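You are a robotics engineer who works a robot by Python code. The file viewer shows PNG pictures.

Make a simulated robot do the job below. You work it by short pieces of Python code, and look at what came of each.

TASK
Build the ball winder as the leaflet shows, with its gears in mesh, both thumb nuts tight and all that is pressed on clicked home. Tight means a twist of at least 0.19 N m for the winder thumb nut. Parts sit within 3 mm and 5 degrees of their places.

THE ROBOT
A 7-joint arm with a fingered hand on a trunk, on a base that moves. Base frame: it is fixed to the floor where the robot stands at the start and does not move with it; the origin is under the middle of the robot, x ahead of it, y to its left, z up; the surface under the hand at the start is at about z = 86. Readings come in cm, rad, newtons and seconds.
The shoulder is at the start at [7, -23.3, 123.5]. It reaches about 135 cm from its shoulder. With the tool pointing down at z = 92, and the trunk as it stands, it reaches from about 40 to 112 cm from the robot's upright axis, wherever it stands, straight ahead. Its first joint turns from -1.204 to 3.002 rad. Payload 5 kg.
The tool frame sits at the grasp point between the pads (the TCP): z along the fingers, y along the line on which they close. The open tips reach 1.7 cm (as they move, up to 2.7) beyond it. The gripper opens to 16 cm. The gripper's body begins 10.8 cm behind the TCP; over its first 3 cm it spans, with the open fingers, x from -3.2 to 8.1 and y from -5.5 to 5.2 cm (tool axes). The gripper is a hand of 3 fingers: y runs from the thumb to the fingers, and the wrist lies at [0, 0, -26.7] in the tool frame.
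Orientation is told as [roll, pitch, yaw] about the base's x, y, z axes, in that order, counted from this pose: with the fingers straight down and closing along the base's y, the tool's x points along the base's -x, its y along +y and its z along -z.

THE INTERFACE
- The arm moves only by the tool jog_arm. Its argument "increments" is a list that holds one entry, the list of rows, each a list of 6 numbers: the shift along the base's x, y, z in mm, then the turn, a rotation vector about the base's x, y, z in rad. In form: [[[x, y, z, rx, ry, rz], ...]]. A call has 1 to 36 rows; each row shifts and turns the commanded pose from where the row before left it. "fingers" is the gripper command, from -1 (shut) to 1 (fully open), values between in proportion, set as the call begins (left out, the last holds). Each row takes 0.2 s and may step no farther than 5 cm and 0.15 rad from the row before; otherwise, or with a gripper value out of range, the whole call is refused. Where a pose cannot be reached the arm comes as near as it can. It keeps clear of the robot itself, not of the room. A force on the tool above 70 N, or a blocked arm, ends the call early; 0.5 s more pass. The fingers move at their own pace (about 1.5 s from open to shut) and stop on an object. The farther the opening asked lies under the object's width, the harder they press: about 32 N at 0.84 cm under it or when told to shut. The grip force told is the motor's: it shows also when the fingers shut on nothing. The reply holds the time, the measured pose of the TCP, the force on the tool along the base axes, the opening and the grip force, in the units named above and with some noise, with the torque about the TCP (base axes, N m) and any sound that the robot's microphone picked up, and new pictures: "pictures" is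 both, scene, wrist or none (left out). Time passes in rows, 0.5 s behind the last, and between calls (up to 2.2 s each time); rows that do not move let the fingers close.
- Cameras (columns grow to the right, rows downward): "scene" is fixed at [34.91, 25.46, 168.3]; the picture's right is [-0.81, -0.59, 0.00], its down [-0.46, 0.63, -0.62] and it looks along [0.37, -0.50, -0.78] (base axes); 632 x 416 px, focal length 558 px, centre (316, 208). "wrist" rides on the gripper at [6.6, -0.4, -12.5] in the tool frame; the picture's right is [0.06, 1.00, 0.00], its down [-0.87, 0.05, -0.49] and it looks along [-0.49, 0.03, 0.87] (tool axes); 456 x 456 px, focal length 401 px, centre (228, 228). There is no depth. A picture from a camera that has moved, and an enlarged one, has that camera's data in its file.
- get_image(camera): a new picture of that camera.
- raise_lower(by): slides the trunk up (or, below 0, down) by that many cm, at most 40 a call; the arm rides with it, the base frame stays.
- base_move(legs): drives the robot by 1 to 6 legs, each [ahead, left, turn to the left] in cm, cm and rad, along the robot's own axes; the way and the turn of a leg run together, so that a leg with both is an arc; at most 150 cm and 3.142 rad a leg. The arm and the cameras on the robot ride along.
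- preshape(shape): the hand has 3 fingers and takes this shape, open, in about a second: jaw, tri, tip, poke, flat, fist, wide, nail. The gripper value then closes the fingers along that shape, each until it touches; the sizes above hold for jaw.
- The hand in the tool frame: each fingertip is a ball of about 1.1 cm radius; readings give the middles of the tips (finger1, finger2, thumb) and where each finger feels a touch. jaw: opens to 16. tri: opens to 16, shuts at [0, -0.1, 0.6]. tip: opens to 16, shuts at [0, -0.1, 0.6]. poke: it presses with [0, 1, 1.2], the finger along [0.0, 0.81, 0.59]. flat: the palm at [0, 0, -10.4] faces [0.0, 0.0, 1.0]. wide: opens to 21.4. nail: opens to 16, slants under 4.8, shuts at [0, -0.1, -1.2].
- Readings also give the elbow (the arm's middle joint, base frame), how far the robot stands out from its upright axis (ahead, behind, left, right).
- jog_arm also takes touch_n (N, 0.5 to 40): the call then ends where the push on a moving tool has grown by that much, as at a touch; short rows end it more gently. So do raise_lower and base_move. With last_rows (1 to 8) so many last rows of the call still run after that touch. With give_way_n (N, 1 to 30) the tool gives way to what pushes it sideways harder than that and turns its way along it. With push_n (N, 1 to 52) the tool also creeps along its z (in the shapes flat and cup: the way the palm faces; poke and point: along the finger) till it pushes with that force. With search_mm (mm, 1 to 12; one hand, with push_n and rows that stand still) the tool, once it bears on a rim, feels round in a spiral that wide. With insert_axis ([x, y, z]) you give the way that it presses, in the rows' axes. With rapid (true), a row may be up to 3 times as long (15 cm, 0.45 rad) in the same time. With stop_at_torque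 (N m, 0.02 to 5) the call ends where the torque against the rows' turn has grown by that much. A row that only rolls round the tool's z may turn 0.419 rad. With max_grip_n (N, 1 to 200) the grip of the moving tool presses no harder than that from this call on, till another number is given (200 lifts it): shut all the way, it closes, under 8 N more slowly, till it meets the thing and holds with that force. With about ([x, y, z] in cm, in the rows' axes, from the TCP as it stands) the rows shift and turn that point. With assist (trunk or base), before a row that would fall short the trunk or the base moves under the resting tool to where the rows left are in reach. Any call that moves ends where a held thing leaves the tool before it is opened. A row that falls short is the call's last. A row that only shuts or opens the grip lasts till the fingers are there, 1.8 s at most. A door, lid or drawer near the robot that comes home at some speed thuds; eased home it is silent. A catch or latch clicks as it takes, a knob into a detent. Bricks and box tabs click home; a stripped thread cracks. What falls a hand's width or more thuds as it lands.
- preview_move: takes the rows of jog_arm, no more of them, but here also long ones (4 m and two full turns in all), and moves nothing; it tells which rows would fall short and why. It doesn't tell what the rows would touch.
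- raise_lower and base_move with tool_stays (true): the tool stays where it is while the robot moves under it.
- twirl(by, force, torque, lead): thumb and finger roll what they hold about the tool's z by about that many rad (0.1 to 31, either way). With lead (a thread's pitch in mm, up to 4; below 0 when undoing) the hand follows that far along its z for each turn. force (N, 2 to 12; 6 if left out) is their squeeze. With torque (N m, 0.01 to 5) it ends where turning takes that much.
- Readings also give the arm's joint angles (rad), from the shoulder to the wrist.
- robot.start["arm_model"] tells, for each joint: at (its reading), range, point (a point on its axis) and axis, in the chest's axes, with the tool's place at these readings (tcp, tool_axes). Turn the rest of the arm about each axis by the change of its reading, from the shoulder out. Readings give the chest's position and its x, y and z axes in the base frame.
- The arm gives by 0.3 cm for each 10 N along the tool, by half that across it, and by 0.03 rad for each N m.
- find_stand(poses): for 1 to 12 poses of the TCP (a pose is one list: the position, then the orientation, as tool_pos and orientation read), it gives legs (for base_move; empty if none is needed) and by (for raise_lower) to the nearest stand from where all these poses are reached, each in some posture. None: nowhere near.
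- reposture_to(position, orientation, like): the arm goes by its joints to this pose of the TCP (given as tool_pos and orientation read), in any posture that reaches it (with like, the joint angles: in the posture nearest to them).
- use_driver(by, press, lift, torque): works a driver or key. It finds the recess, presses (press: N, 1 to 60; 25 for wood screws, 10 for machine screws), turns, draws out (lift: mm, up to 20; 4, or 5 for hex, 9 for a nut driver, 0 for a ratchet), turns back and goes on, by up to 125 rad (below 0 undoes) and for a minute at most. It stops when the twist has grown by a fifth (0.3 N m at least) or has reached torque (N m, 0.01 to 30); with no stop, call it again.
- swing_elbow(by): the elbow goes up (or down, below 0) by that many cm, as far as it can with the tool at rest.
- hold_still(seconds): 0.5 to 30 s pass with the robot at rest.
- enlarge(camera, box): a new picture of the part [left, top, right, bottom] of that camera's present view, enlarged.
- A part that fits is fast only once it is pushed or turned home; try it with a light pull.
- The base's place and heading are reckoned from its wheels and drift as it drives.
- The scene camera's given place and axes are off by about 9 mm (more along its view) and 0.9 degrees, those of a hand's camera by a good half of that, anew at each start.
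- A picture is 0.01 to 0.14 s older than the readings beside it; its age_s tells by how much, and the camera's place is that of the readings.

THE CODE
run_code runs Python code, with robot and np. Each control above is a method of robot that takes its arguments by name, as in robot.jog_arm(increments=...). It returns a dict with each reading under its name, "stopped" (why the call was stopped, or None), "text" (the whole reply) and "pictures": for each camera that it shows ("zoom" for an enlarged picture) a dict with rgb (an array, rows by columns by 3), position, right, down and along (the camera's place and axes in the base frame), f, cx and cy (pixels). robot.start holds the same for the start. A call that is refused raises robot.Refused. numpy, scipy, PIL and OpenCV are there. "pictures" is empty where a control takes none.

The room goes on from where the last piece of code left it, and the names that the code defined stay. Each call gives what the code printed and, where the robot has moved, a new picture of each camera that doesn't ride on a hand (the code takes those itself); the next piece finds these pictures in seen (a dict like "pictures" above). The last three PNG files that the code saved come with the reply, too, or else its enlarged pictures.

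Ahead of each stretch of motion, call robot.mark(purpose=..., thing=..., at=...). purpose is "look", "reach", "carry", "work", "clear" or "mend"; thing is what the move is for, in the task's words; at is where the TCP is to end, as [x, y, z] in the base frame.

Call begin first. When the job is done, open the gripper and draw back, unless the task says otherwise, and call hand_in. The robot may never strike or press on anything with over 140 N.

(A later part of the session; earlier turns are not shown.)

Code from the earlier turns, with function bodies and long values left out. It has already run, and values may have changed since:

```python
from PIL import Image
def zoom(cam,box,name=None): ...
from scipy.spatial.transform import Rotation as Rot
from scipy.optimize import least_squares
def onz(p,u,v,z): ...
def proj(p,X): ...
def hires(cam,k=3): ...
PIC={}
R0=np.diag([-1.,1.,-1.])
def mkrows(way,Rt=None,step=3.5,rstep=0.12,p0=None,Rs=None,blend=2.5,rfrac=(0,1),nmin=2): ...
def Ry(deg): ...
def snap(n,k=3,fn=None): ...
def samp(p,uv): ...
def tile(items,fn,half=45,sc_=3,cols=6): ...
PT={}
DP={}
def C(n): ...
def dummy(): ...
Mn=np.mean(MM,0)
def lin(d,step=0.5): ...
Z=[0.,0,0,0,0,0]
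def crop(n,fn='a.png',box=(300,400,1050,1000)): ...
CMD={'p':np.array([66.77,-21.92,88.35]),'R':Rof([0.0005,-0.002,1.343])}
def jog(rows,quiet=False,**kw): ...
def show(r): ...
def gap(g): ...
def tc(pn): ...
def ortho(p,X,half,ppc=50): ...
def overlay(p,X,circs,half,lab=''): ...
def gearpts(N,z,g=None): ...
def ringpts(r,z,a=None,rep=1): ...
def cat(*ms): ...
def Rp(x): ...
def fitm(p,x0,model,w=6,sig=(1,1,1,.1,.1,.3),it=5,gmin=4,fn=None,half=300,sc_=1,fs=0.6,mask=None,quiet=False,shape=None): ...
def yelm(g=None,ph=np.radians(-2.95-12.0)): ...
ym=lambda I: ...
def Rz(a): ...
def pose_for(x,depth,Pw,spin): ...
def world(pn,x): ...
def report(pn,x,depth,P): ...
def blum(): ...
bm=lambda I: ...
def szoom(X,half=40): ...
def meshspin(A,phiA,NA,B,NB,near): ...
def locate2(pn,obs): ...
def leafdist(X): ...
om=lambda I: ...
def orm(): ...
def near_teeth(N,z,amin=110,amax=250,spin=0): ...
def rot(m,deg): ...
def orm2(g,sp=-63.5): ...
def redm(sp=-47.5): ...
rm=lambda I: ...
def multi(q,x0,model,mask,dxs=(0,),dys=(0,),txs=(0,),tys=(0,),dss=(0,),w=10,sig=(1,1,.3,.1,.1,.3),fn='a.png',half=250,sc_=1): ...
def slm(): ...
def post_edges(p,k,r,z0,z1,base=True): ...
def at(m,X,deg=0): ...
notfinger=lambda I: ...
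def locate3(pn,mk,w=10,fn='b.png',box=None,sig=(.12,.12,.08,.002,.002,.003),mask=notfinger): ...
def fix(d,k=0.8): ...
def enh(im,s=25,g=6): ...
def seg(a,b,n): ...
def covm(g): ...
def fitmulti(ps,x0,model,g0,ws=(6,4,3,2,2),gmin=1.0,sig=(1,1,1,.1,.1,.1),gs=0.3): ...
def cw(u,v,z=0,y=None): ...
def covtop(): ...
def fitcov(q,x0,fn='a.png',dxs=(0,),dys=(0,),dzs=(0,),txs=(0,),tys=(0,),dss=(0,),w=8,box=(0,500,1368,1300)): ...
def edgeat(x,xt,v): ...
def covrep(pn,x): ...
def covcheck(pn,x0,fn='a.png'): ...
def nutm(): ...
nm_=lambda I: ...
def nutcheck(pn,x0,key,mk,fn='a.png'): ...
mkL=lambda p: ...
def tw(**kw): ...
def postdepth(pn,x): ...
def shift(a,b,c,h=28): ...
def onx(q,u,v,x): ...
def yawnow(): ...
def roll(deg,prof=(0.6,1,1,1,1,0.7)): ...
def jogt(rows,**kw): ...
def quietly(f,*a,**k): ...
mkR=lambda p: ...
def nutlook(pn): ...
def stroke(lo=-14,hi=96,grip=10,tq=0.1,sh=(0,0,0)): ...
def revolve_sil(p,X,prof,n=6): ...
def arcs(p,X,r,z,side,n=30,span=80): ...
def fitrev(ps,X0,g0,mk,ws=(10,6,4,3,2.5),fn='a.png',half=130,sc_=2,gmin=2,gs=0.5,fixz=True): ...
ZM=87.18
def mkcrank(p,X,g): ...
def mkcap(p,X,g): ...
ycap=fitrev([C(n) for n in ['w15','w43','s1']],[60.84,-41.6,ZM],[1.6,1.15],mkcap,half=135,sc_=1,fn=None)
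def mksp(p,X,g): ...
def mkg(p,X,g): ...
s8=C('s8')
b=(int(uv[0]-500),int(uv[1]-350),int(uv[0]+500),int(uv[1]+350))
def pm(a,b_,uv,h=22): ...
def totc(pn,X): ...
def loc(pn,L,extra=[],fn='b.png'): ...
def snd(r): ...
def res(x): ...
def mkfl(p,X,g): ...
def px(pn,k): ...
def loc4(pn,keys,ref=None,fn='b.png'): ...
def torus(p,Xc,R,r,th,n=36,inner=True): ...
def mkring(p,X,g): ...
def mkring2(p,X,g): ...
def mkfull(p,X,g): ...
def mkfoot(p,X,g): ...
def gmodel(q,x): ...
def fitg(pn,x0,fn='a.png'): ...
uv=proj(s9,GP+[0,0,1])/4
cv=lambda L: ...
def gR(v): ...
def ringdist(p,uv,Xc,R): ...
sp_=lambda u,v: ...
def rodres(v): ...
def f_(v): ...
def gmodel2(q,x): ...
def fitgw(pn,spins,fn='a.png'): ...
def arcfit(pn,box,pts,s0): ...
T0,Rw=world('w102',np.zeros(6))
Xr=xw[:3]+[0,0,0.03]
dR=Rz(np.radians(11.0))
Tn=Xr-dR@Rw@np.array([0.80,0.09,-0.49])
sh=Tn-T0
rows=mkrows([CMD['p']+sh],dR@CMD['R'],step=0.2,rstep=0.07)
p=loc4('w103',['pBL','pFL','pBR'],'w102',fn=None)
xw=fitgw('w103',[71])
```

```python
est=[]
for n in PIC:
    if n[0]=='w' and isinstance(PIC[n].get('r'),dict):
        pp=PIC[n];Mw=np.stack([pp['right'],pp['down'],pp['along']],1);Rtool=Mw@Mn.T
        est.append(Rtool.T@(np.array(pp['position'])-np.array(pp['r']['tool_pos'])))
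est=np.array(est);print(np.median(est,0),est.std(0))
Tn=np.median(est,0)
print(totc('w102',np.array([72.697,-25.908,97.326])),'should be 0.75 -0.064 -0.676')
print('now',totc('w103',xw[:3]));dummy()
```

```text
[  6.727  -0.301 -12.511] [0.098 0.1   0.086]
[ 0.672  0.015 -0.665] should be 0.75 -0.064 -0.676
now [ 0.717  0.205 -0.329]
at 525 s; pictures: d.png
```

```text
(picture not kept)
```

```python
Tn=np.array([6.649,-0.38,-12.50]);print(totc('w102',np.array([72.697,-25.908,97.326])),totc('w103',xw[:3]))
r=jog([[0,0,1.0,0,0,0]]+[Z]*5,fingers=-1,max_grip_n=12);print(r['fingertips'],snd(r))
snap('w104',3);crop('w104','b.png',(400,300,1000,900))
z=robot.enlarge(camera='wrist',box=[185,190,255,260])['pictures']['zoom'];Image.fromarray(z['rgb']).resize((912,912)).save('a.png')
```

```text
[ 0.751 -0.063 -0.676] [ 0.795  0.126 -0.34 ]
clock:526.2 | tool_pos:[73.33, -26.5, 97.89] | orientation:[0.125, 0.01, 2.147] | contact_force:[-0.5, -0.2, -0.3] | torque:[-0.01, 0.01, 0.0] | finger_gap:0.0 | grasp_force:11.9 | joint angles:[2.18, 0.593, -2.276, 1.845, -1.239, 0.442, -1.031]
   >> ['mean force: [0.18, -0.12, 0.09]', 'touch: [-, [-1.01, 0.13, 0.84], -]']
   meas-cmd [-0.04 -0.08  0.05] [ 0.005  0.018 -0.002]
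[[1.48, 0.69, 0.53], [-1.46, 0.63, 0.62], [0.07, -0.55, 0.34]] []
at 526 s; pictures: scene, b.png, a.png
```

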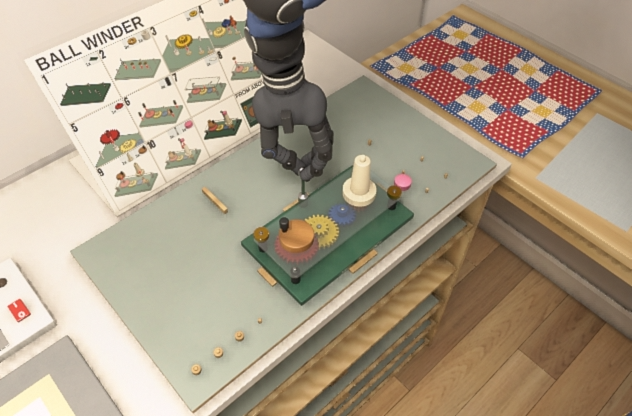

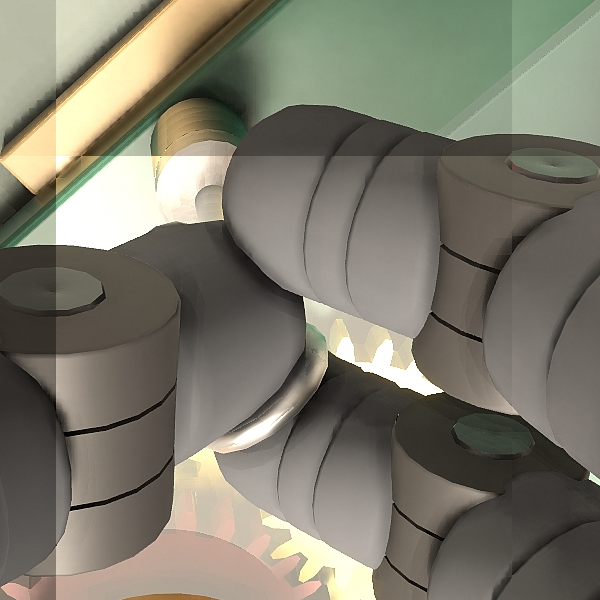

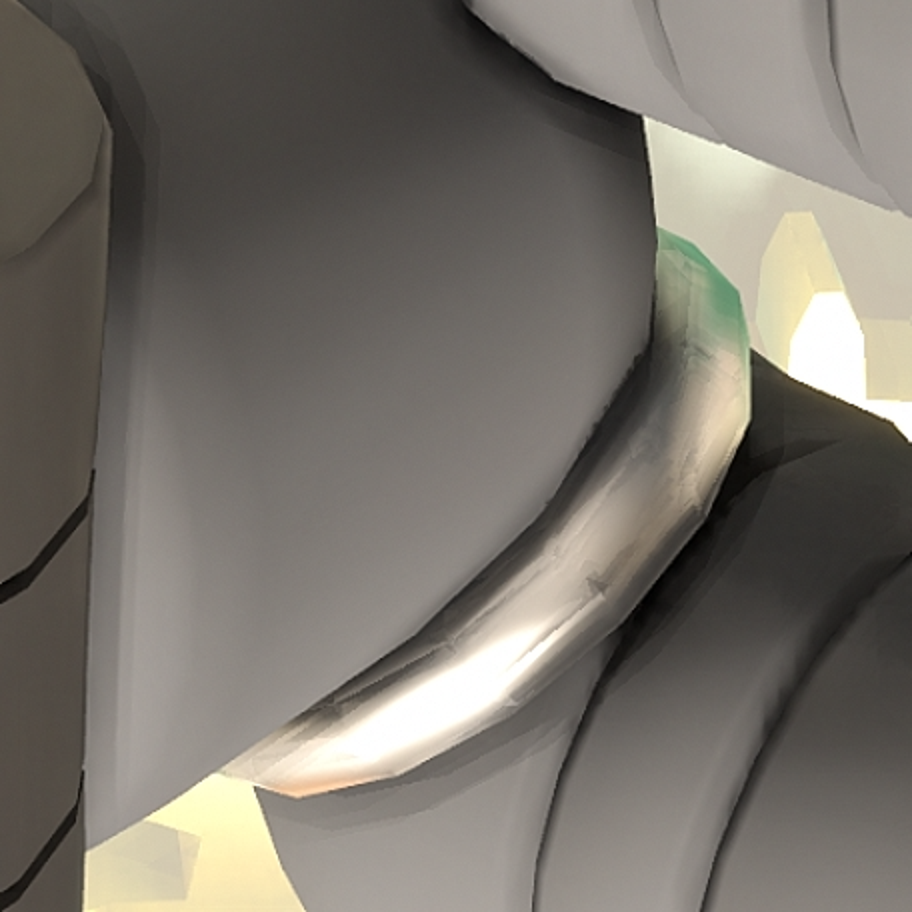

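```python
p=loc4('w104',['pBL','pFL','pBR'],'w103',fn=None)
v=arcfit('w104',[185,190,255,260],[(659,228),(695,245),(738,290),(750,350),(749,420),(708,512),(620,622),(517,702),(395,776),(300,797),(235,781)],(65,72,80))
Tp=world('w104',np.zeros(6))[0];dh=np.array([72.70,-25.92,0])-Tp*[1,1,0]
turn=np.radians(77.1)-v[2];print(np.degrees(turn));turn=np.clip(turn,np.radians(3),np.radians(8))
shx=dh-Rz(turn)@dh
rows=[[0,0,1.0,0,0,0],[0,0,1.5,0,0,0],[0,0,2,0,0,0]]+[[shx[0]*10/3,shx[1]*10/3,2.9,0,0,turn/3]]*3
r=jog(rows,touch_n=3);print(r['fingertips'],snd(r))
snap('w105',3)
zoom('scene',(int(uv[0]-45),int(uv[1]-50),int(uv[0]+45),int(uv[1]+15)),'b.png')
z=robot.enlarge(camera='wrist',box=[185,190,255,260])['pictures']['zoom'];Image.fromarray(z['rgb']).resize((912,912)).save('a.png')
```

```text
pBL 0.2 0.2 [ 242.413 1051.572] [ 0.013 -0.026  0.   ]
pFL 0.18 0.29 [ 556.73  1205.265] [ 0.062 -0.048  0.   ]
pBR 0.22 0.53 [1321.081  135.051] [0.374 0.078 0.   ]
locate w104 [-0.005  0.001 -0.01  -0.147 -0.05   0.128] {'pBL': [-2.3, -0.0], 'pFL': [1.1, -0.9], 'pBR': [1.0, 0.8]}
cost 2.9 tilt [ 0.3 -1.1] spin 72.0 dz 0.03 tc [ 0.84   0.099 -0.42 ]
5.127240927846896
clock:527.4 | tool_pos:[73.45, -26.41, 97.87] | orientation:[0.125, 0.01, 2.147] | contact_force:[-0.4, -1.9, -2.8] | torque:[-0.04, 0.03, 0.03] | finger_gap:0.0 | grasp_force:12.2 | joint angles:[2.18, 0.592, -2.274, 1.845, -1.241, 0.443, -1.031]
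   >> ['touch: [-, [-1.0, 0.16, 0.73], -]', 'heard: snap', "stopped in row 4: the force on the tool changed by as much as was asked; the commanded pose now lies on the row's line, as far along as the tool got"]
   meas-cmd [0.08 0.01 0.  ] [ 0.005  0.018 -0.002]
[[1.53, 0.56, 0.46], [-1.46, 0.63, 0.62], [0.04, -0.51, 0.44]] ['heard: snap']
at 527 s; pictures: scene, b.png, a.png
```

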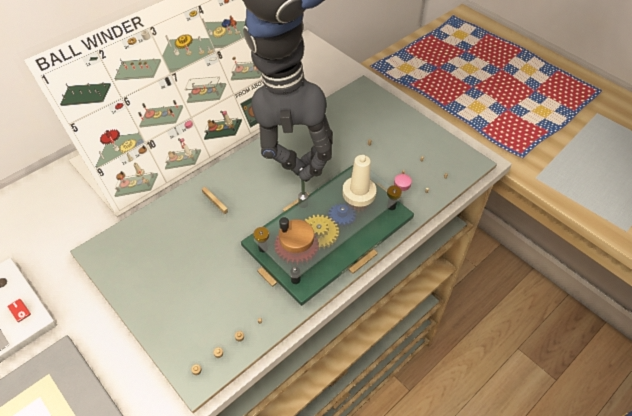

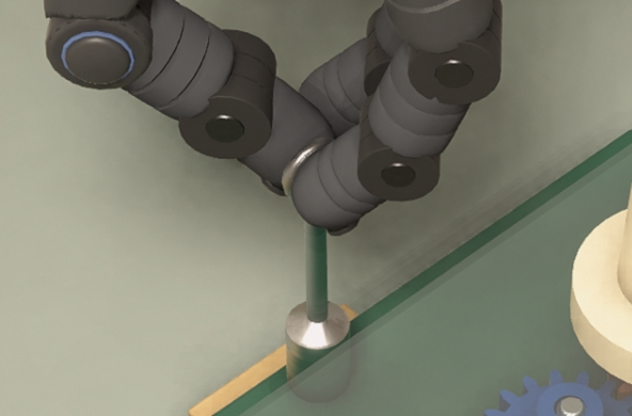

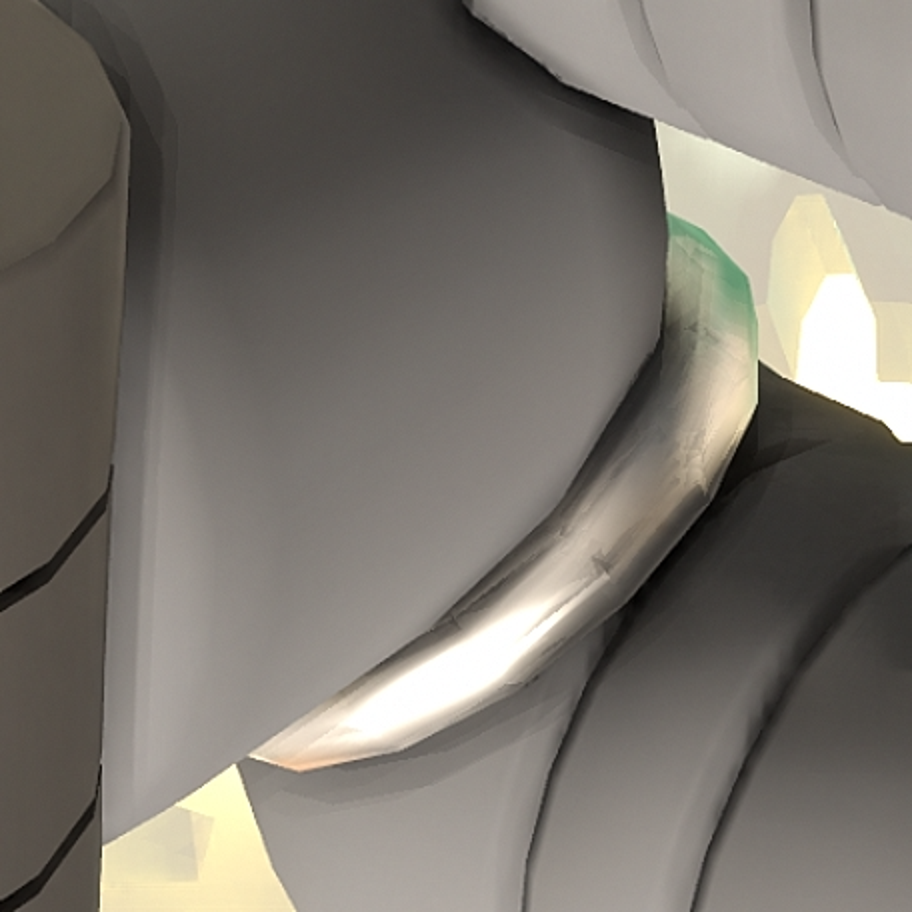

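```python
def loc3(pn,ref,fn=None):
    return loc4(pn,['pBL','pFL'],ref,fn=fn)
p=loc3('w104','w103')
v=arcfit('w104',[185,190,255,260],[(659,228),(695,245),(738,290),(750,350),(749,420),(708,512),(620,622),(517,702),(395,776),(300,797),(235,781)],(65,72,80))
p=loc3('w105','w104')
v=arcfit('w105',[185,190,255,260],[(668,212),(702,228),(746,270),(757,325),(756,402),(713,495),(625,602),(522,682),(398,750),(300,771),(252,758)],(65,72,80))
dummy()
```

```text
pBL 0.2 0.2 [ 242.413 1051.572] [ 0.013 -0.026  0.   ]
pFL 0.18 0.29 [ 556.73  1205.265] [ 0.062 -0.048  0.   ]
locate w104 [ 0.001  0.001  0.    -0.003 -0.011  0.032] {'pBL': [-0.3, -0.3], 'pFL': [0.4, 0.5]}
cost 2.4 tilt [ 0.2 -0.1] spin 72.6 dz -0.02 tc [ 0.822  0.1   -0.379]
pBL 0.2 0.22 [ 247.142 1045.704] [0.07  0.047 0.   ]
pFL 0.19 0.3 [ 559.666 1199.939] [0.103 0.035 0.   ]
locate w105 [ 0.     0.001  0.001 -0.059 -0.056  0.013] {'pBL': [-0.1, -0.3], 'pFL': [0.4, 0.3]}
cost 1.8 tilt [0.  0.1] spin 71.7 dz -0.01 tc [ 0.809  0.117 -0.478]
at 527 s; pictures: d.png
```

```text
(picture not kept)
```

```python
robot.mark(purpose='clear',thing='yarn guide',at=list(map(float,CMD['p'])))
r=jog([[-0.1,-0.4,-1.0,0,0,0]]);print(snd(r))
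r=jog([Z]*2,fingers=gap(1.4));print(snd(r))
snap('w106',3,'b.png');p=loc3('w106','w105');xw=fitgw('w106',[70,74])
PIC['s13']=hires('scene',4)
```

```text
clock:527.8 | tool_pos:[73.46, -26.42, 97.83] | orientation:[0.125, 0.01, 2.147] | contact_force:[-2.0, -0.6, -0.6] | torque:[-0.02, 0.04, 0.06] | finger_gap:0.0 | grasp_force:11.8 | joint angles:[2.18, 0.592, -2.274, 1.843, -1.241, 0.443, -1.033]
   >> ['touch: [-, [-1.04, 0.1, 0.83], -]']
   meas-cmd [0.1  0.04 0.06] [ 0.005  0.018 -0.002]
[]
clock:529.2 | tool_pos:[73.45, -26.39, 97.87] | orientation:[0.125, 0.01, 2.147] | contact_force:[-0.5, 0.7, -0.4] | torque:[0.02, 0.02, -0.01] | finger_gap:1.44 | grasp_force:0.0 | joint angles:[2.18, 0.593, -2.272, 1.845, -1.241, 0.443, -1.031]
   >> ['mean force: [-0.83, 0.13, 0.29]']
   meas-cmd [0.09 0.07 0.1 ] [ 0.005  0.018 -0.002]
[]
pBL 0.2 0.22 [ 247.746 1044.995] [0.067 0.046 0.   ]
pFL 0.18 0.31 [ 560.65  1199.379] [0.095 0.029 0.   ]
locate w106 [ 0.     0.001  0.    -0.059 -0.05   0.009] {'pBL': [-0.0, -0.3], 'pFL': [0.3, 0.4]}
fitm [ 72.652 -25.931  97.347] tilt [-0. -0.] spin 71.65 inl 151 / 181 
foot [ 72.652 -25.932  88.497] GP [ 72.688 -25.93   90.196] ring tc [ 0.839  0.156 -0.589]
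at 529 s; pictures: scene, b.png, a.png
```

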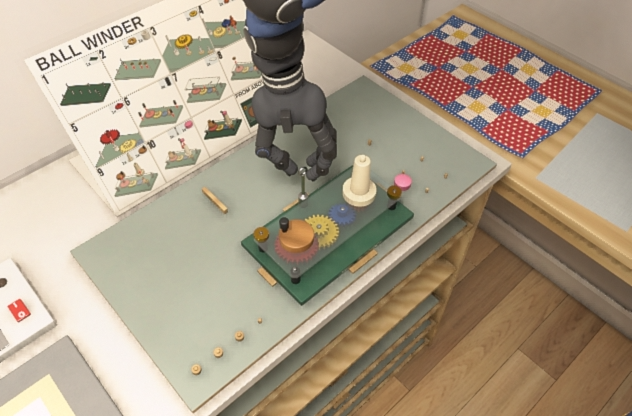

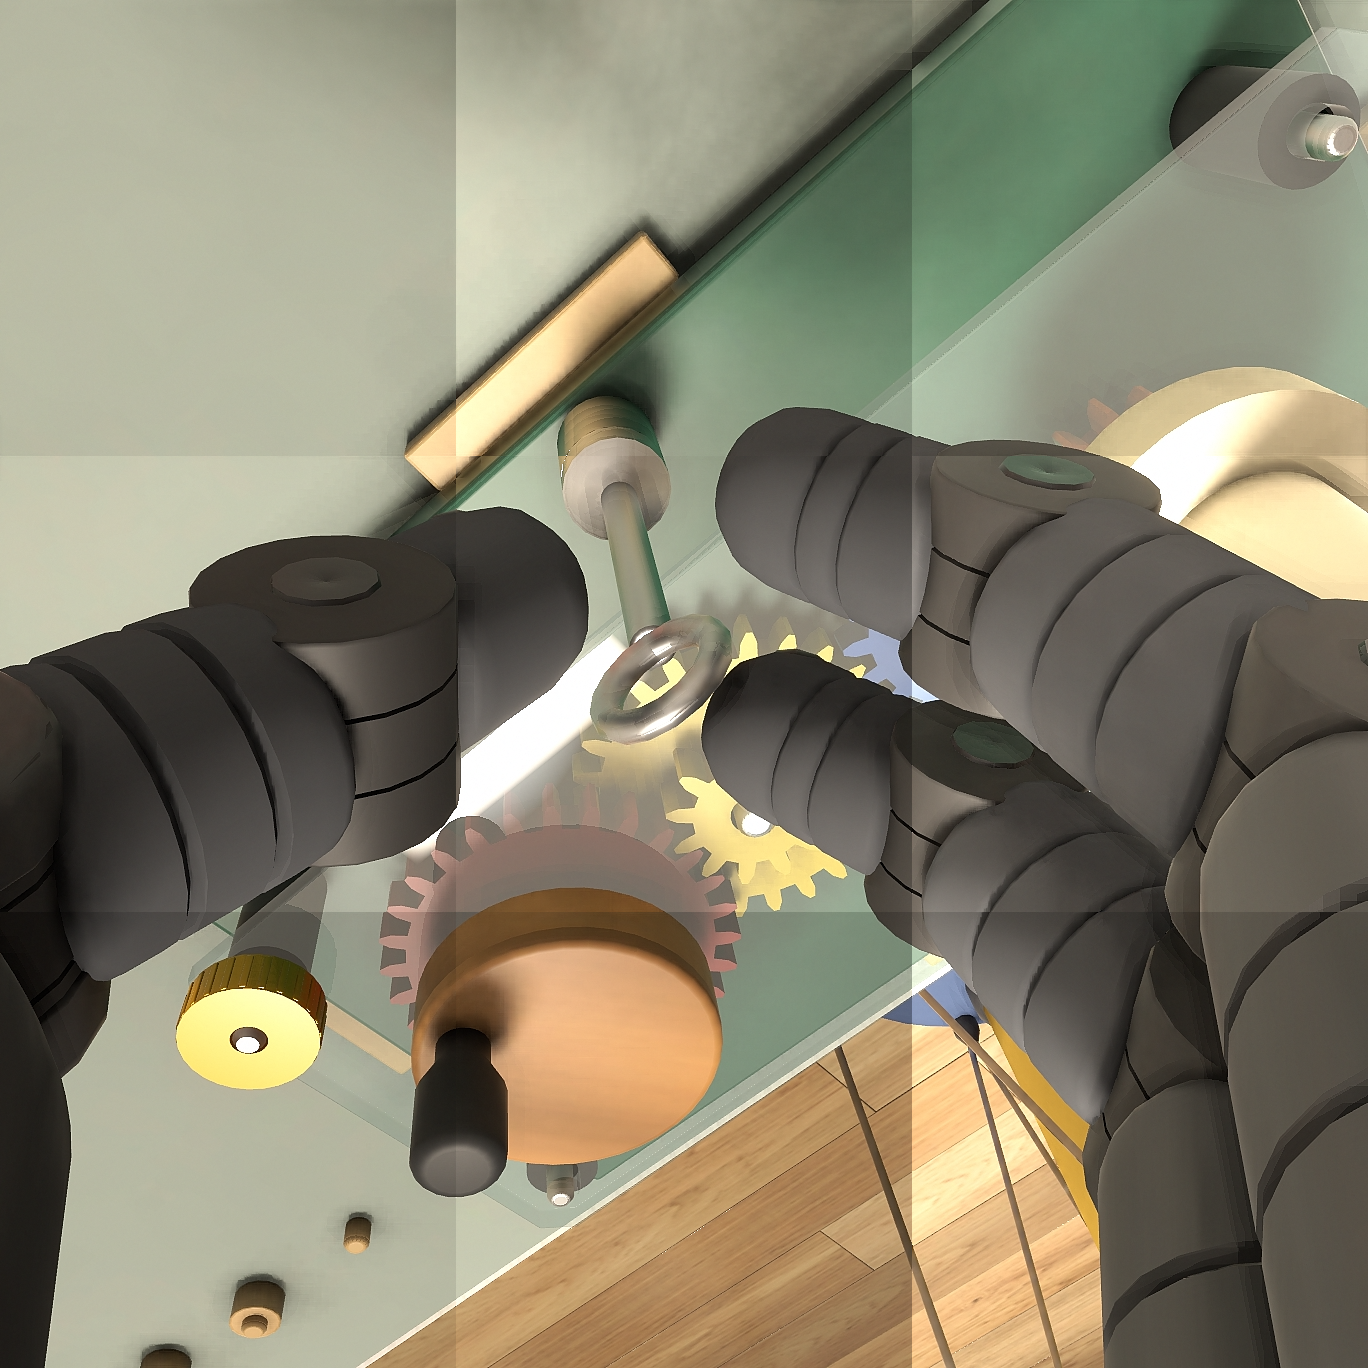

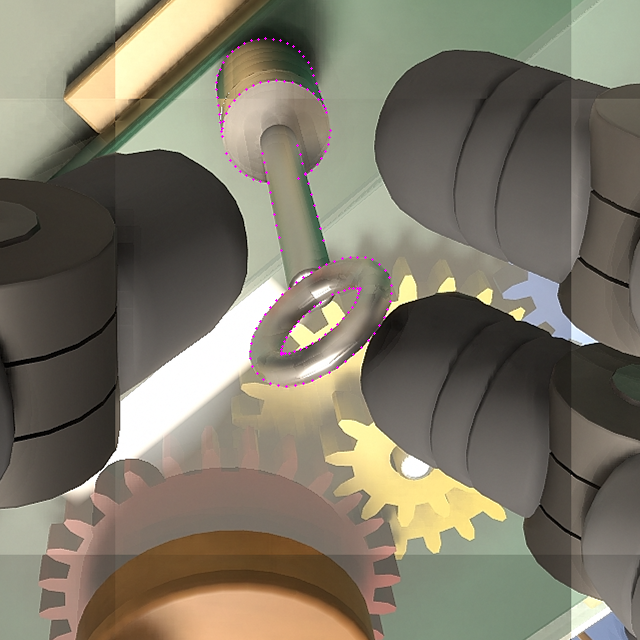

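```python
s13=C('s13');p86=C('w86');p91=C('w91')
uvc=proj(s13,ycap[:3]);print(uvc)
Image.fromarray(s13['rgb'][int(uvc[1])-190:int(uvc[1])+130,int(uvc[0])-160:int(uvc[0])+240]).resize((1200,960),Image.LANCZOS).save('a.png');print(int(uvc[0])-160,int(uvc[1])-190)
DP['w88']=np.zeros(6)
Image.fromarray(np.hstack([PIC['w86']['rgb'][560:1060,780:1180],PIC['w88']['rgb'][868:1368,820:1220]])).resize((1600,1000),Image.LANCZOS).save('b.png')
```

```text
[1609.017  738.607]
1449 548
at 529 s; pictures: a.png, b.png
```

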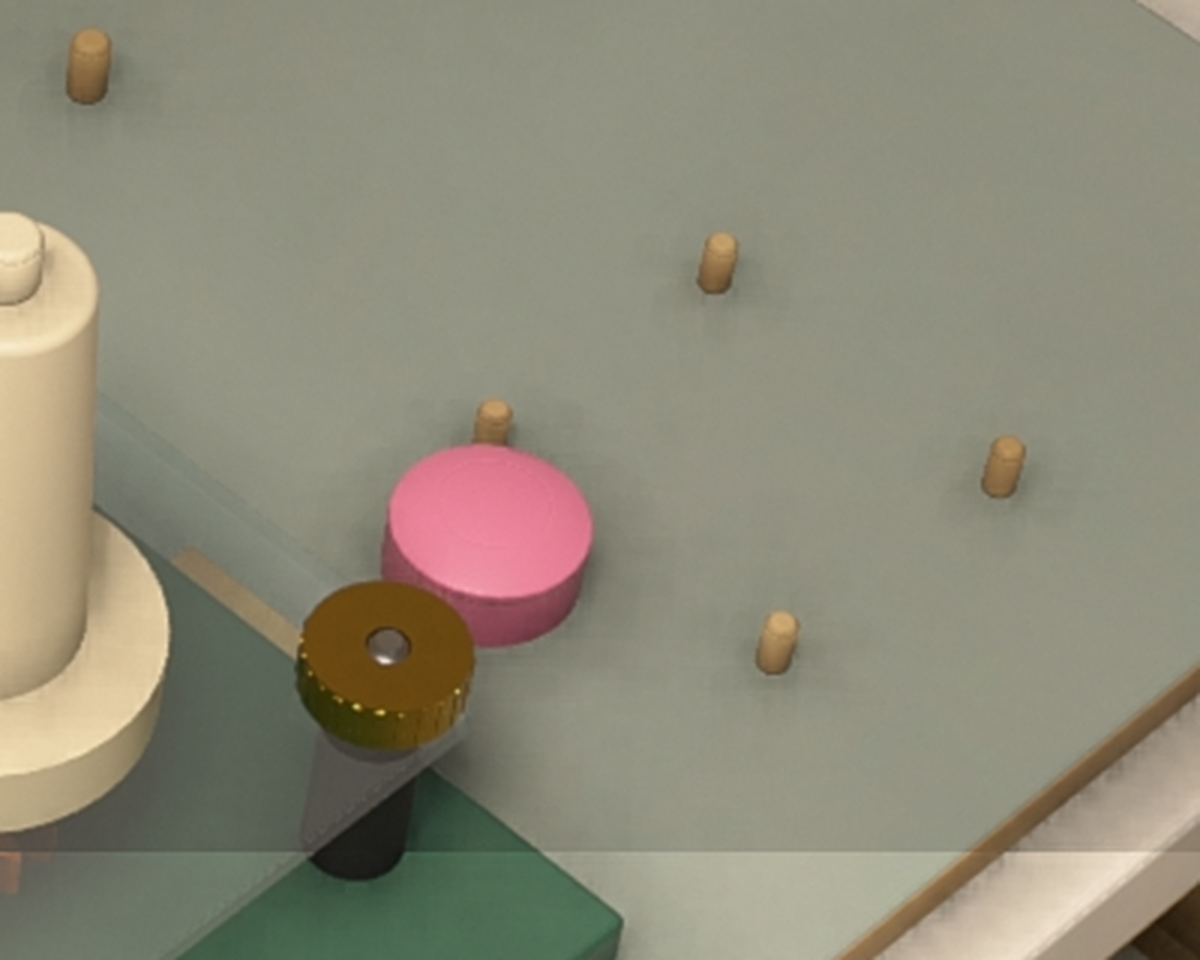

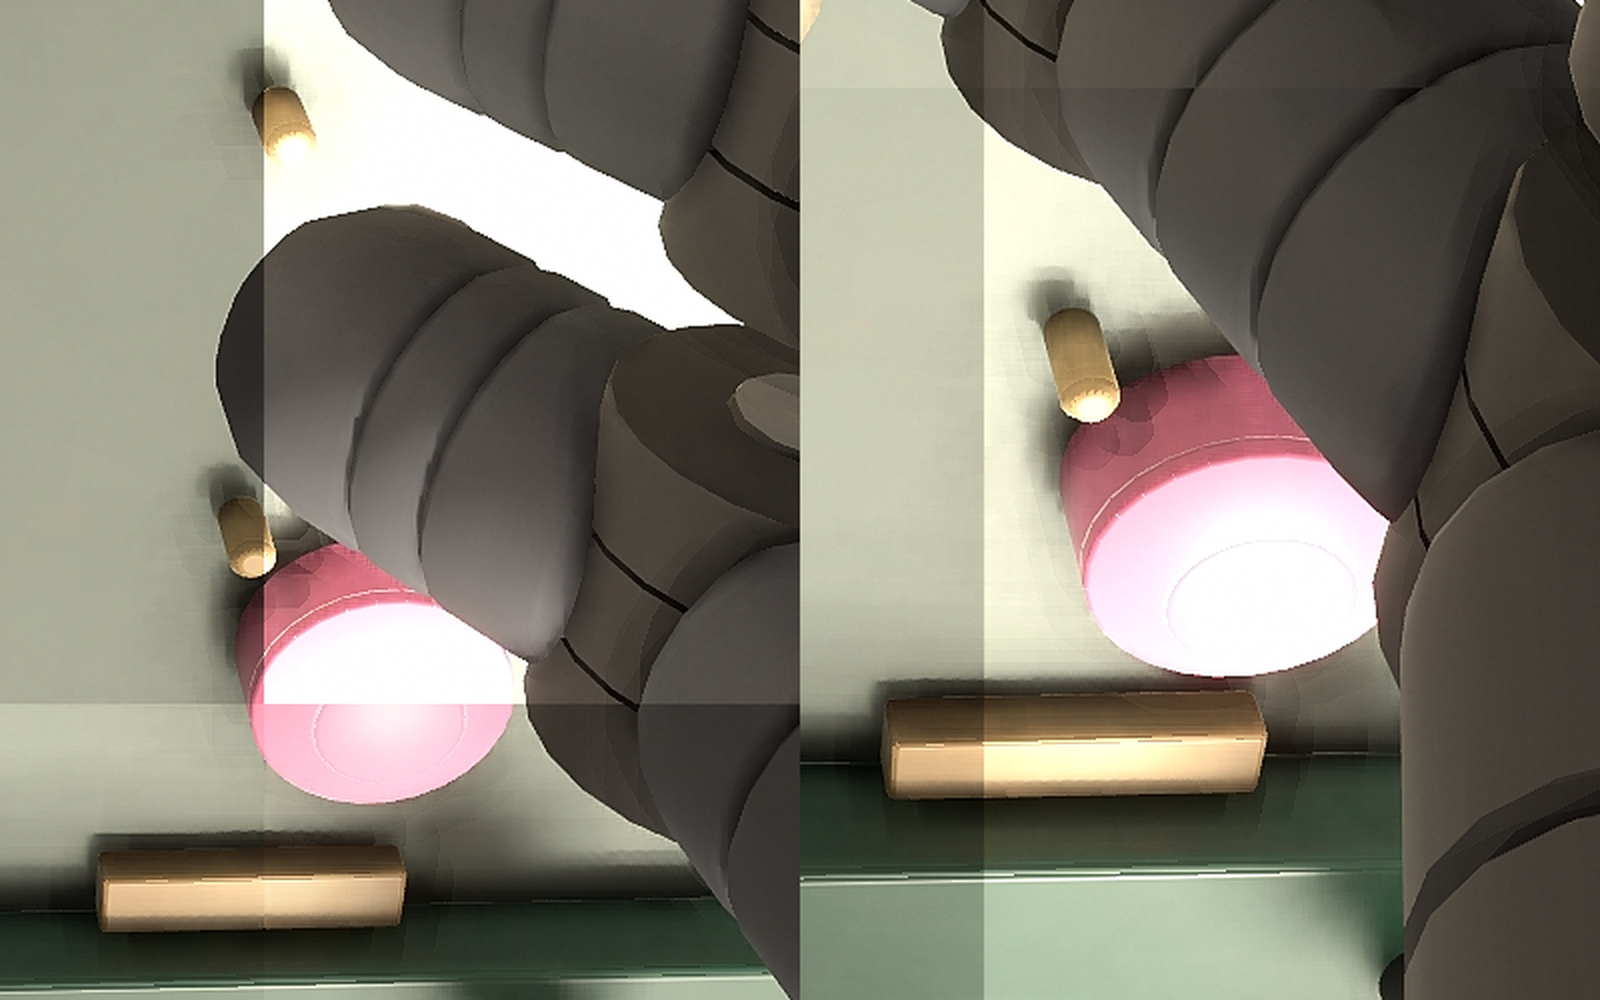

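```python
S_=lambda u,v:(1449+u/3,548+v/3)
baseB=onz(s13,*S_(715,281),ZM);hs=np.linspace(0.5,2,151);hpeg=hs[np.argmin([np.linalg.norm(proj(s13,baseB+[0,0,h_])-S_(722,243)) for h_ in hs])];print('peg h',hpeg)
pegs={k:onz(s13,*S_(*u_),ZM+hpeg) for k,u_ in dict(A=(494,410),B=(722,243),C=(1008,446),D=(780,622)).items()}
print({k:(v_-ycap[:3]).round(2) for k,v_ in pegs.items()})
print('A from w86',onz(p86,780+253/2,560+565/2,ZM+hpeg)-ycap[:3])
strip=[onz(p86,780+u/2,560+v/2,z) for u,v,z in [(98,855,ZM),(403,845,ZM),(103,931,ZM+0.75),(403,921,ZM+0.75)]];print('strip',[(s_-ycap[:3]).round(2) for s_ in strip])
edge=[onz(p86,*u_,ZM) for u_ in [(607,1022),(1130,1012)]];print('plate edge',[(e_-ycap[:3]).round(2) for e_ in edge])
def segd(P,a_,b_):
    t_=np.clip((P-a_)@(b_-a_)/((b_-a_)@(b_-a_)),0,1);return np.linalg.norm(P-a_-t_*(b_-a_))
ob={k:[v_[:2]] for k,v_ in pegs.items()};ob['strip']=[strip[0][:2]+(strip[1]-strip[0])[:2]*t_ for t_ in np.linspace(0,1,15)];ob['plate']=[edge[0][:2]+(edge[1]-edge[0])[:2]*t_ for t_ in np.linspace(0,1.3,40)]
for yaw in range(60,111,6):
    R2=Rz(np.radians(yaw))[:2,:2];c_=ycap[:2]-R2@[0.03,0.25];out={}
    for k,L_ in ob.items():
        out[k]=round(min(segd(P_,c_+R2@np.array(a_),c_+R2@np.array(b_)) for P_ in L_ for a_,b_ in [((0,-2.1),(0,-6.0)),((1.5,2.0),(1.5,5.8)),((-1.5,2.0),(-1.5,5.8))])-1.15-(0.29 if k in 'ABCD' else 0),2)
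    print(yaw,out)
dummy()
```

```text
peg h 0.89
{'A': array([ 1.21, -2.38,  0.89]), 'B': array([-0.03, -7.75,  0.89]), 'C': array([-5.88, -6.42,  0.89]), 'D': array([-4.63, -1.05,  0.89])}
A from w86 [ 1.218 -2.234  0.89 ]
strip [array([ 3.92,  2.76, -0.  ]), array([-0.06,  3.61, -0.  ]), array([4.05, 3.38, 0.75]), array([0.18, 4.2 , 0.75])]
plate edge [array([ 9.99,  2.49, -0.  ]), array([-3.85,  5.71, -0.  ])]
60 {'A': np.float64(-0.01), 'B': np.float64(5.26), 'C': np.float64(5.53), 'D': np.float64(0.25), 'strip': np.float64(0.48), 'plate': np.float64(0.53)}
66 {'A': np.float64(0.24), 'B': np.float64(5.62), 'C': np.float64(5.28), 'D': np.float64(-0.13), 'strip': np.float64(0.67), 'plate': np.float64(1.05)}
72 {'A': np.float64(0.48), 'B': np.float64(5.71), 'C': np.float64(4.95), 'D': np.float64(-0.55), 'strip': np.float64(0.88), 'plate': np.float64(1.6)}
78 {'A': np.float64(0.72), 'B': np.float64(5.47), 'C': np.float64(4.53), 'D': np.float64(-0.99), 'strip': np.float64(1.1), 'plate': np.float64(2.1)}
84 {'A': np.float64(0.95), 'B': np.float64(5.24), 'C': np.float64(4.03), 'D': np.float64(-1.43), 'strip': np.float64(1.34), 'plate': np.float64(2.3)}
90 {'A': np.float64(1.18), 'B': np.float64(5.01), 'C': np.float64(3.46), 'D': np.float64(-0.96), 'strip': np.float64(1.58), 'plate': np.float64(2.16)}
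96 {'A': np.float64(1.39), 'B': np.float64(4.8), 'C': np.float64(2.91), 'D': np.float64(-0.47), 'strip': np.float64(1.22), 'plate': np.float64(1.53)}
102 {'A': np.float64(1.22), 'B': np.float64(4.61), 'C': np.float64(2.4), 'D': np.float64(0.03), 'strip': np.float64(0.77), 'plate': np.float64(0.93)}
108 {'A': np.float64(1.0), 'B': np.float64(4.39), 'C': np.float64(1.98), 'D': np.float64(-0.41), 'strip': np.float64(0.3), 'plate': np.float64(0.34)}
at 529 s; pictures: d.png
```

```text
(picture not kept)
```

```python
tcap=ycap[:3]+[0.10,0.07,0]-Rz(np.radians(100))@[0.05,0.28,0]-[0.12,0.07,0];print(tcap)
robot.mark(purpose='reach',thing='cap',at=[float(tcap[0]),float(tcap[1]),89.1])
p0=CMD['p'].copy();Rt=Rot.from_rotvec([-0.009,-0.006,0]).as_matrix()@Ry(100)
r=jog([[0.7,0.4,8,0,0,0],[1.4,0.8,16,0,0,0]]+mkrows([p0+[0.2,0.1,7.0],[68.5,-33.5,105.6],[tcap[0],tcap[1],104.0],[tcap[0],tcap[1],91.6]],Rt,p0=p0+[0.21,0.12,2.4],blend=3.2,step=3.5,rfrac=(0.08,0.6)),fingers=gap(4.4));print(snd(r))
snap('w107',3,'a.png')
```

```text
[ 61.03  -41.537  87.18 ]
clock:532.7 | tool_pos:[60.99, -41.61, 91.68] | orientation:[0.01, -0.009, 1.745] | contact_force:[0.4, -0.2, -0.2] | torque:[-0.03, 0.01, 0.03] | finger_gap:4.41 | grasp_force:0.0 | joint angles:[2.241, 1.047, -2.347, 2.138, -1.257, 0.178, -0.754]
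   meas-cmd [-0.04 -0.07  0.08] [ 0.016  0.017 -0.   ]
[]
at 533 s; pictures: scene, a.png
```

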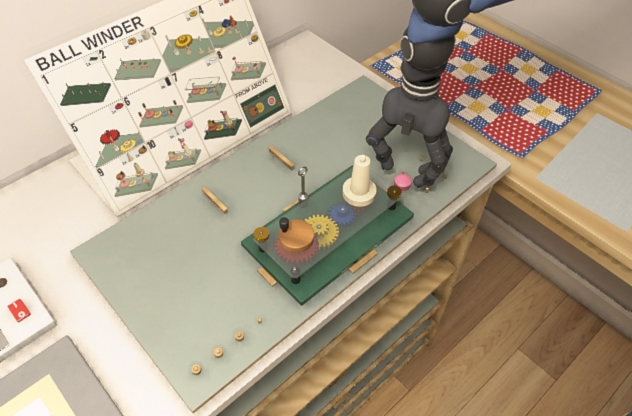

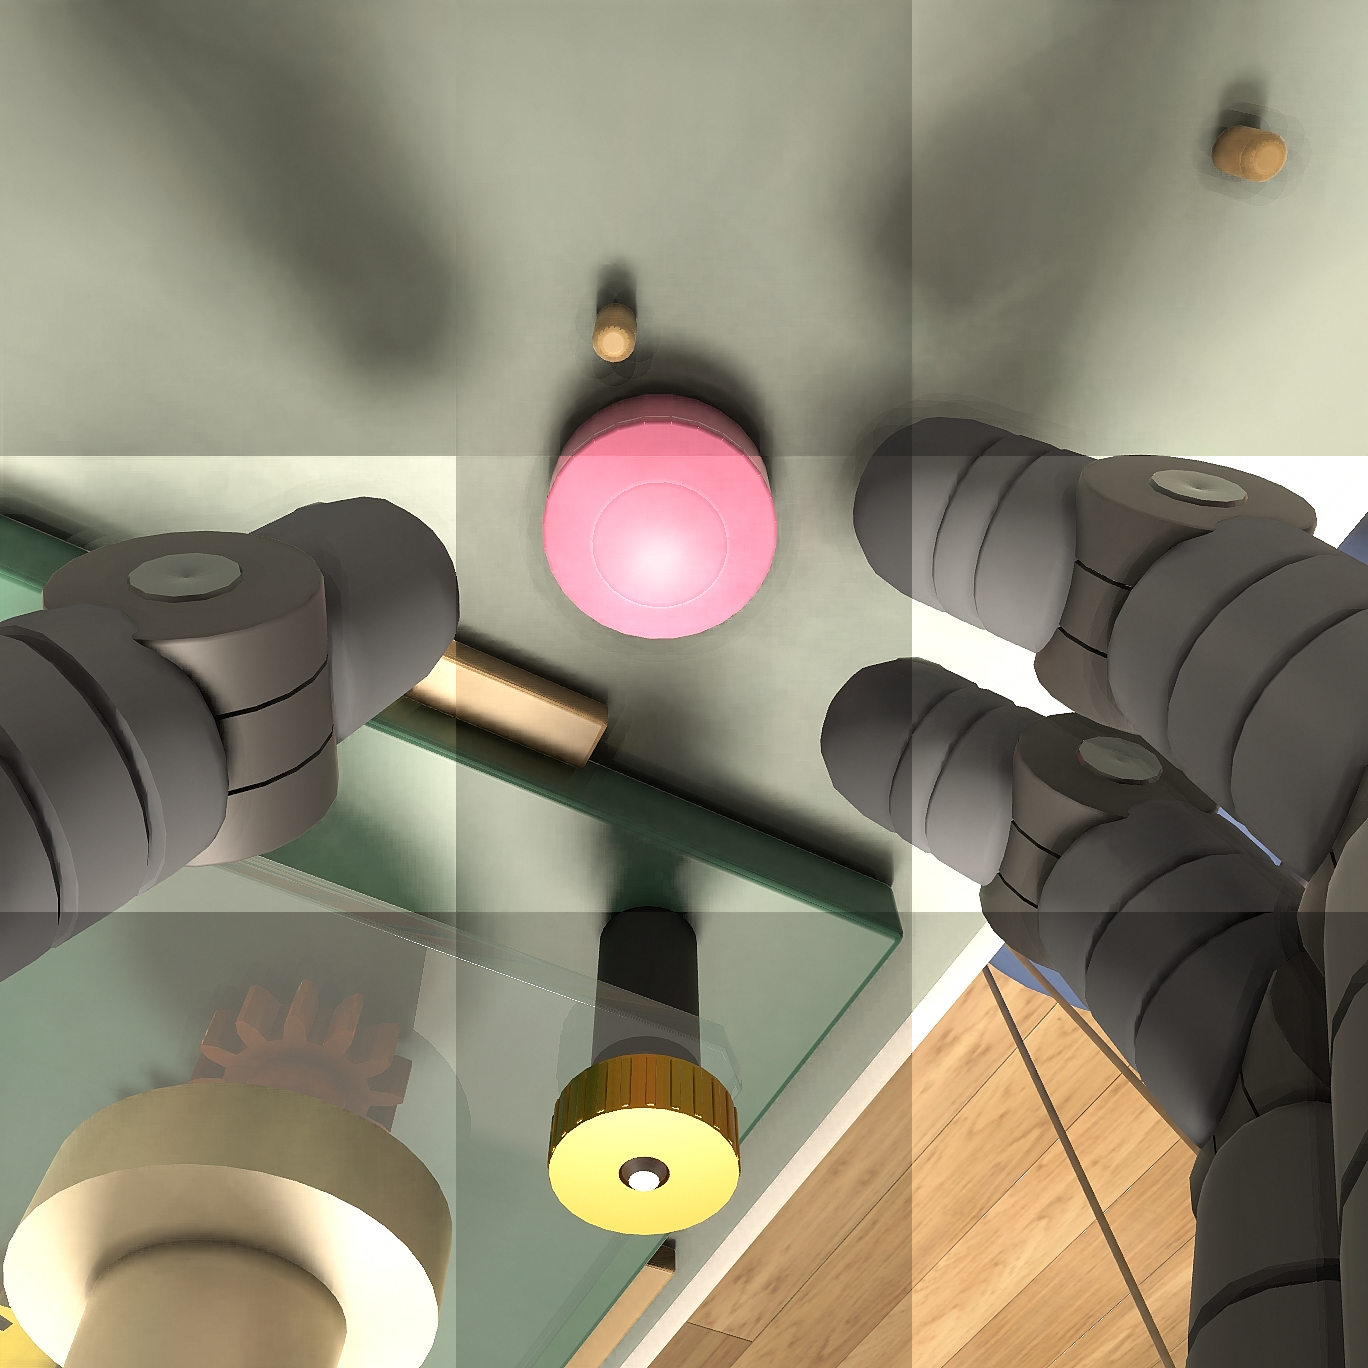

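```python
p=loc('w107',[('pFR',(643,1180),0.2,-1)],fn=None)
y2=fitrev([p],ycap[:3],ycap[3:],mkcap,ws=(10,6,4,3),fn=None,gs=0.1)
q=tc('w107');ycq=fitrev([q],totc('w107',y2[:3]),y2[3:],mkcap,ws=(5,3,2.5),fn='a.png',half=160,sc_=2,gs=0.1)
print('cap tc',ycq)
# spindle: base place + tilt from several views
def spmodel(p,x):
    R=Rp(x);cam=dict(position=R.T@(p['position']-x[:3]));O=np.zeros(3)
    return cat(arcs(cam,O,2.915,0,'near',30),arcs(cam,O,2.9,1.29,'near',30),arcs(cam,O,1.625,1.29,'near',14),revolve_sil(cam,O,[((1.625,1.3),(1.33,8.2))],20),arcs(cam,O,1.3,8.33,'far',14))
def fitmulti(ps,x0,model,ws=(8,5,3,2.5),sig=(1,1,.3,.1,.1,1e-3)):
    x=np.array(x0,float);x0=x.copy()
    for ww in ws:
        D=[]
        for p in ps:
            P,T=model(p,x);T=T/np.linalg.norm(T,axis=1)[:,None];H,W=p['rgb'].shape[:2];Rm=Rp(x)
            E=proj(p,x[:3]+P@Rm.T);Tt=proj(p,x[:3]+(P+0.01*T)@Rm.T)-E;Tt/=np.linalg.norm(Tt,axis=1)[:,None];N=np.stack([Tt[:,1],-Tt[:,0]],1)
            w_=ww*min(1,p['f']/np.linalg.norm(x[:3]-p['position'])/45)**0.7;t_=np.arange(-w_,w_+.01,0.25);uv_=E[:,None]+N[:,None]*t_[None,:,None]
            G_=np.linalg.norm(np.gradient(samp(p,uv_),axis=1)/0.25,axis=2);i=(G_*np.exp(-0.5*(t_/(1.2*w_))**2)).argmax(1);U=uv_[np.arange(len(i)),i]
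            ok=(i>0)&(i<len(t_)-1)&(G_.max(1)>3)&(U.min(1)>3)&(U[:,0]<W-3)&(U[:,1]<H-3);D.append((p,P[ok],U[ok],N[ok]))
        f=lambda y:np.r_[np.concatenate([((proj(p,y[:3]+P@Rp(y).T)-U)*N).sum(1) for p,P,U,N in D]),(y-x0)/sig]
        s=least_squares(f,x,loss='cauchy',f_scale=max(.7,ww/4));x=s.x
    print(x[:3],'tilt',np.degrees(x[3:5]).round(2),'inl',(abs(s.fun)<1.2).sum(),'/',len(s.fun));return x
ps=[C(n) for n in ['s13','w95','w98','w102','w107']]
xs=fitmulti(ps,[*PT['ax4'][:2],92.12,0,0,0],spmodel)
TOP=xs[:3]+Rp(xs)[:,2]*9.32;print('pin top',TOP,'ax4',PT['ax4'])
tile([(p,proj(p,xs[:3]+[0,0,2.5]),[proj(p,xs[:3]+spmodel(p,xs)[0]@Rp(xs).T)],'') for p in ps],'b.png',half=260,sc_=1,cols=3)
```

```text
pFR 0.2 0.19 [ 644.071 1181.272] [ 0.128 -0.01   0.   ]
locate w107 [ 0.    -0.     0.    -0.119 -0.005  0.012] {'pFR': [0.2, 0.1]}
[ 60.787 -41.504  87.18 ] [1.587 1.264] inl 91 / 93
[ 0.077  0.062 -4.457] [1.58  1.303] inl 90 / 93
cap tc [ 0.077  0.062 -4.457  1.58   1.303]
[ 64.308 -31.162  92.266] tilt [0.37 0.3 ] inl 289 / 366
pin top [ 64.357 -31.222 101.586] ax4 [ 64.395 -31.146  91.21 ]
at 533 s; pictures: a.png, b.png
```

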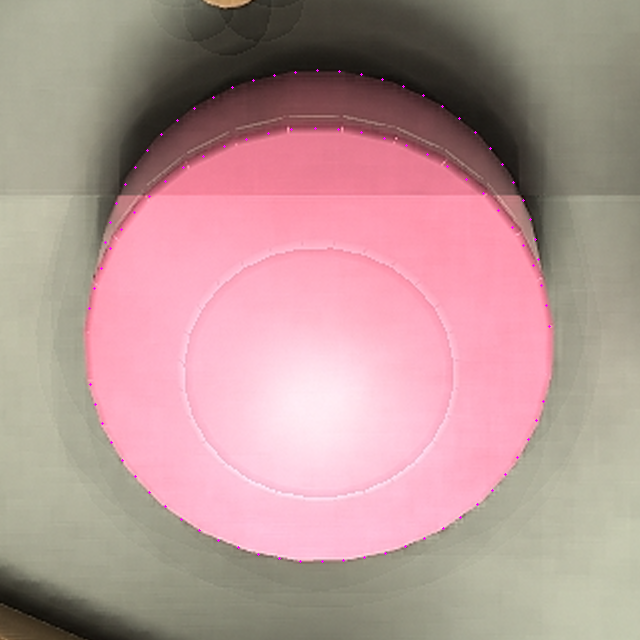

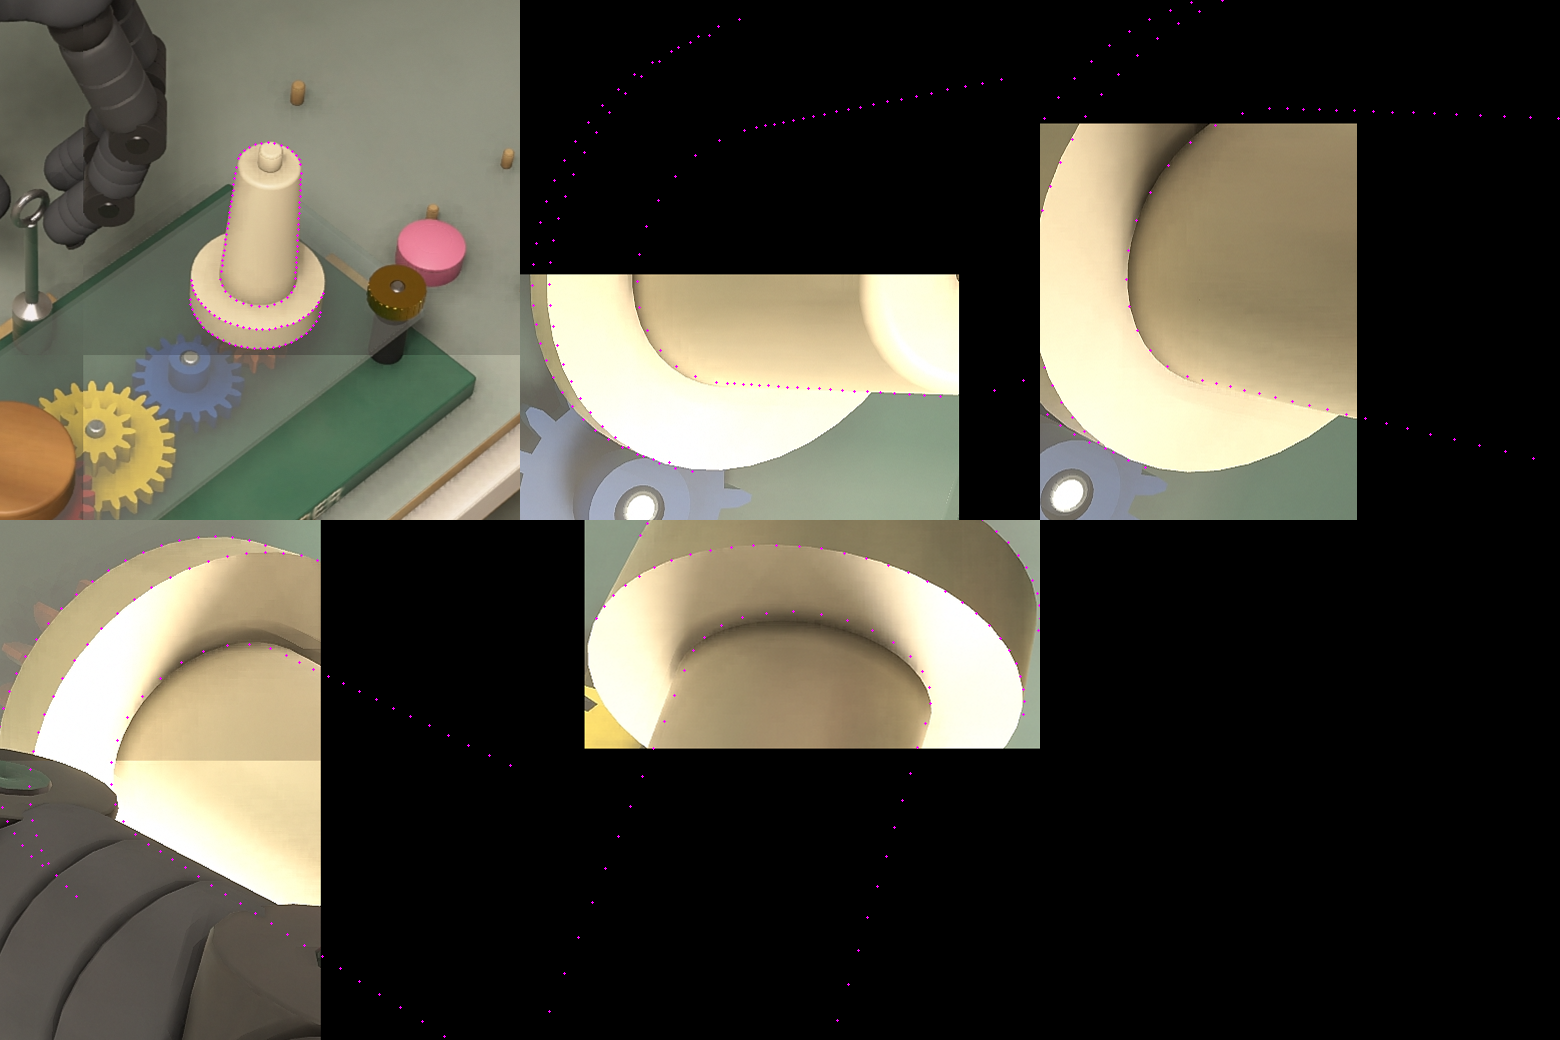

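```python
rows=[[0.6,0.25,-6,-0.0023,-0.0035,0],[0.6,0.25,-8,-0.0023,-0.0035,0],[0.5,0.2,-5,-0.0023,-0.0035,0]]+lin([0,0,-1.0],0.2)
r=jog(rows,touch_n=2.5,fingers=gap(3.9));print(r['stopped'])
snap('w108',3);q=tc('w108');y_=fitrev([q],[0.05,0.28,-(r['tool_pos'][2]-ZM-0.0)],ycq[3:],mkcap,ws=(14,8,5,3,2.5),fn='b.png',half=330,sc_=1,gs=0.02)
if r['tool_pos'][2]<89.25 and abs(y_[1]-0.28)<0.25:
    r=jog([Z]*6,fingers=-1,max_grip_n=10);print(r['fingertips'])
    snap('w109',3,'a.png')
```

```text
clock:534.9 | tool_pos:[61.21, -41.44, 89.06] | orientation:[-0.004, 0.003, 1.745] | contact_force:[0.7, -0.7, -0.5] | torque:[0.01, 0.02, 0.05] | finger_gap:3.78 | grasp_force:0.0 | joint angles:[2.157, 1.063, -2.293, 2.138, -1.26, 0.113, -0.752]
   >> ['touch: [-, [-1.9, 2.9, 1.87], -]', "stopped in row 8: the force on the tool changed by as much as was asked; the commanded pose now lies on the row's line, as far along as the tool got"]
   meas-cmd [0.01 0.03 0.  ] [ 0.014  0.012 -0.   ]
stopped in row 8: the force on the tool changed by as much as was asked; the commanded pose now lies on the row's line, as far along as the tool got
[ 0.017  0.304 -1.88 ] [1.588 1.251] inl 85 / 92
clock:537.0 | tool_pos:[61.23, -41.46, 89.06] | orientation:[-0.004, 0.003, 1.745] | contact_force:[0.8, -0.6, -0.2] | torque:[-0.01, 0.01, -0.02] | finger_gap:2.35 | grasp_force:10.5 | joint angles:[2.157, 1.063, -2.295, 2.138, -1.26, 0.113, -0.752]
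   >> ['mean force: [-0.16, 0.0, 0.35]', 'touch: [[1.01, 1.47, 0.72], [-1.08, 1.48, 0.71], [0.09, -1.29, 0.71]]']
   meas-cmd [0.03 0.01 0.  ] [ 0.014  0.012 -0.   ]
[[1.42, 2.19, 0.57], [-1.52, 2.24, 0.6], [-0.01, -2.19, 0.38]]
at 537 s; pictures: scene, b.png, a.png
```

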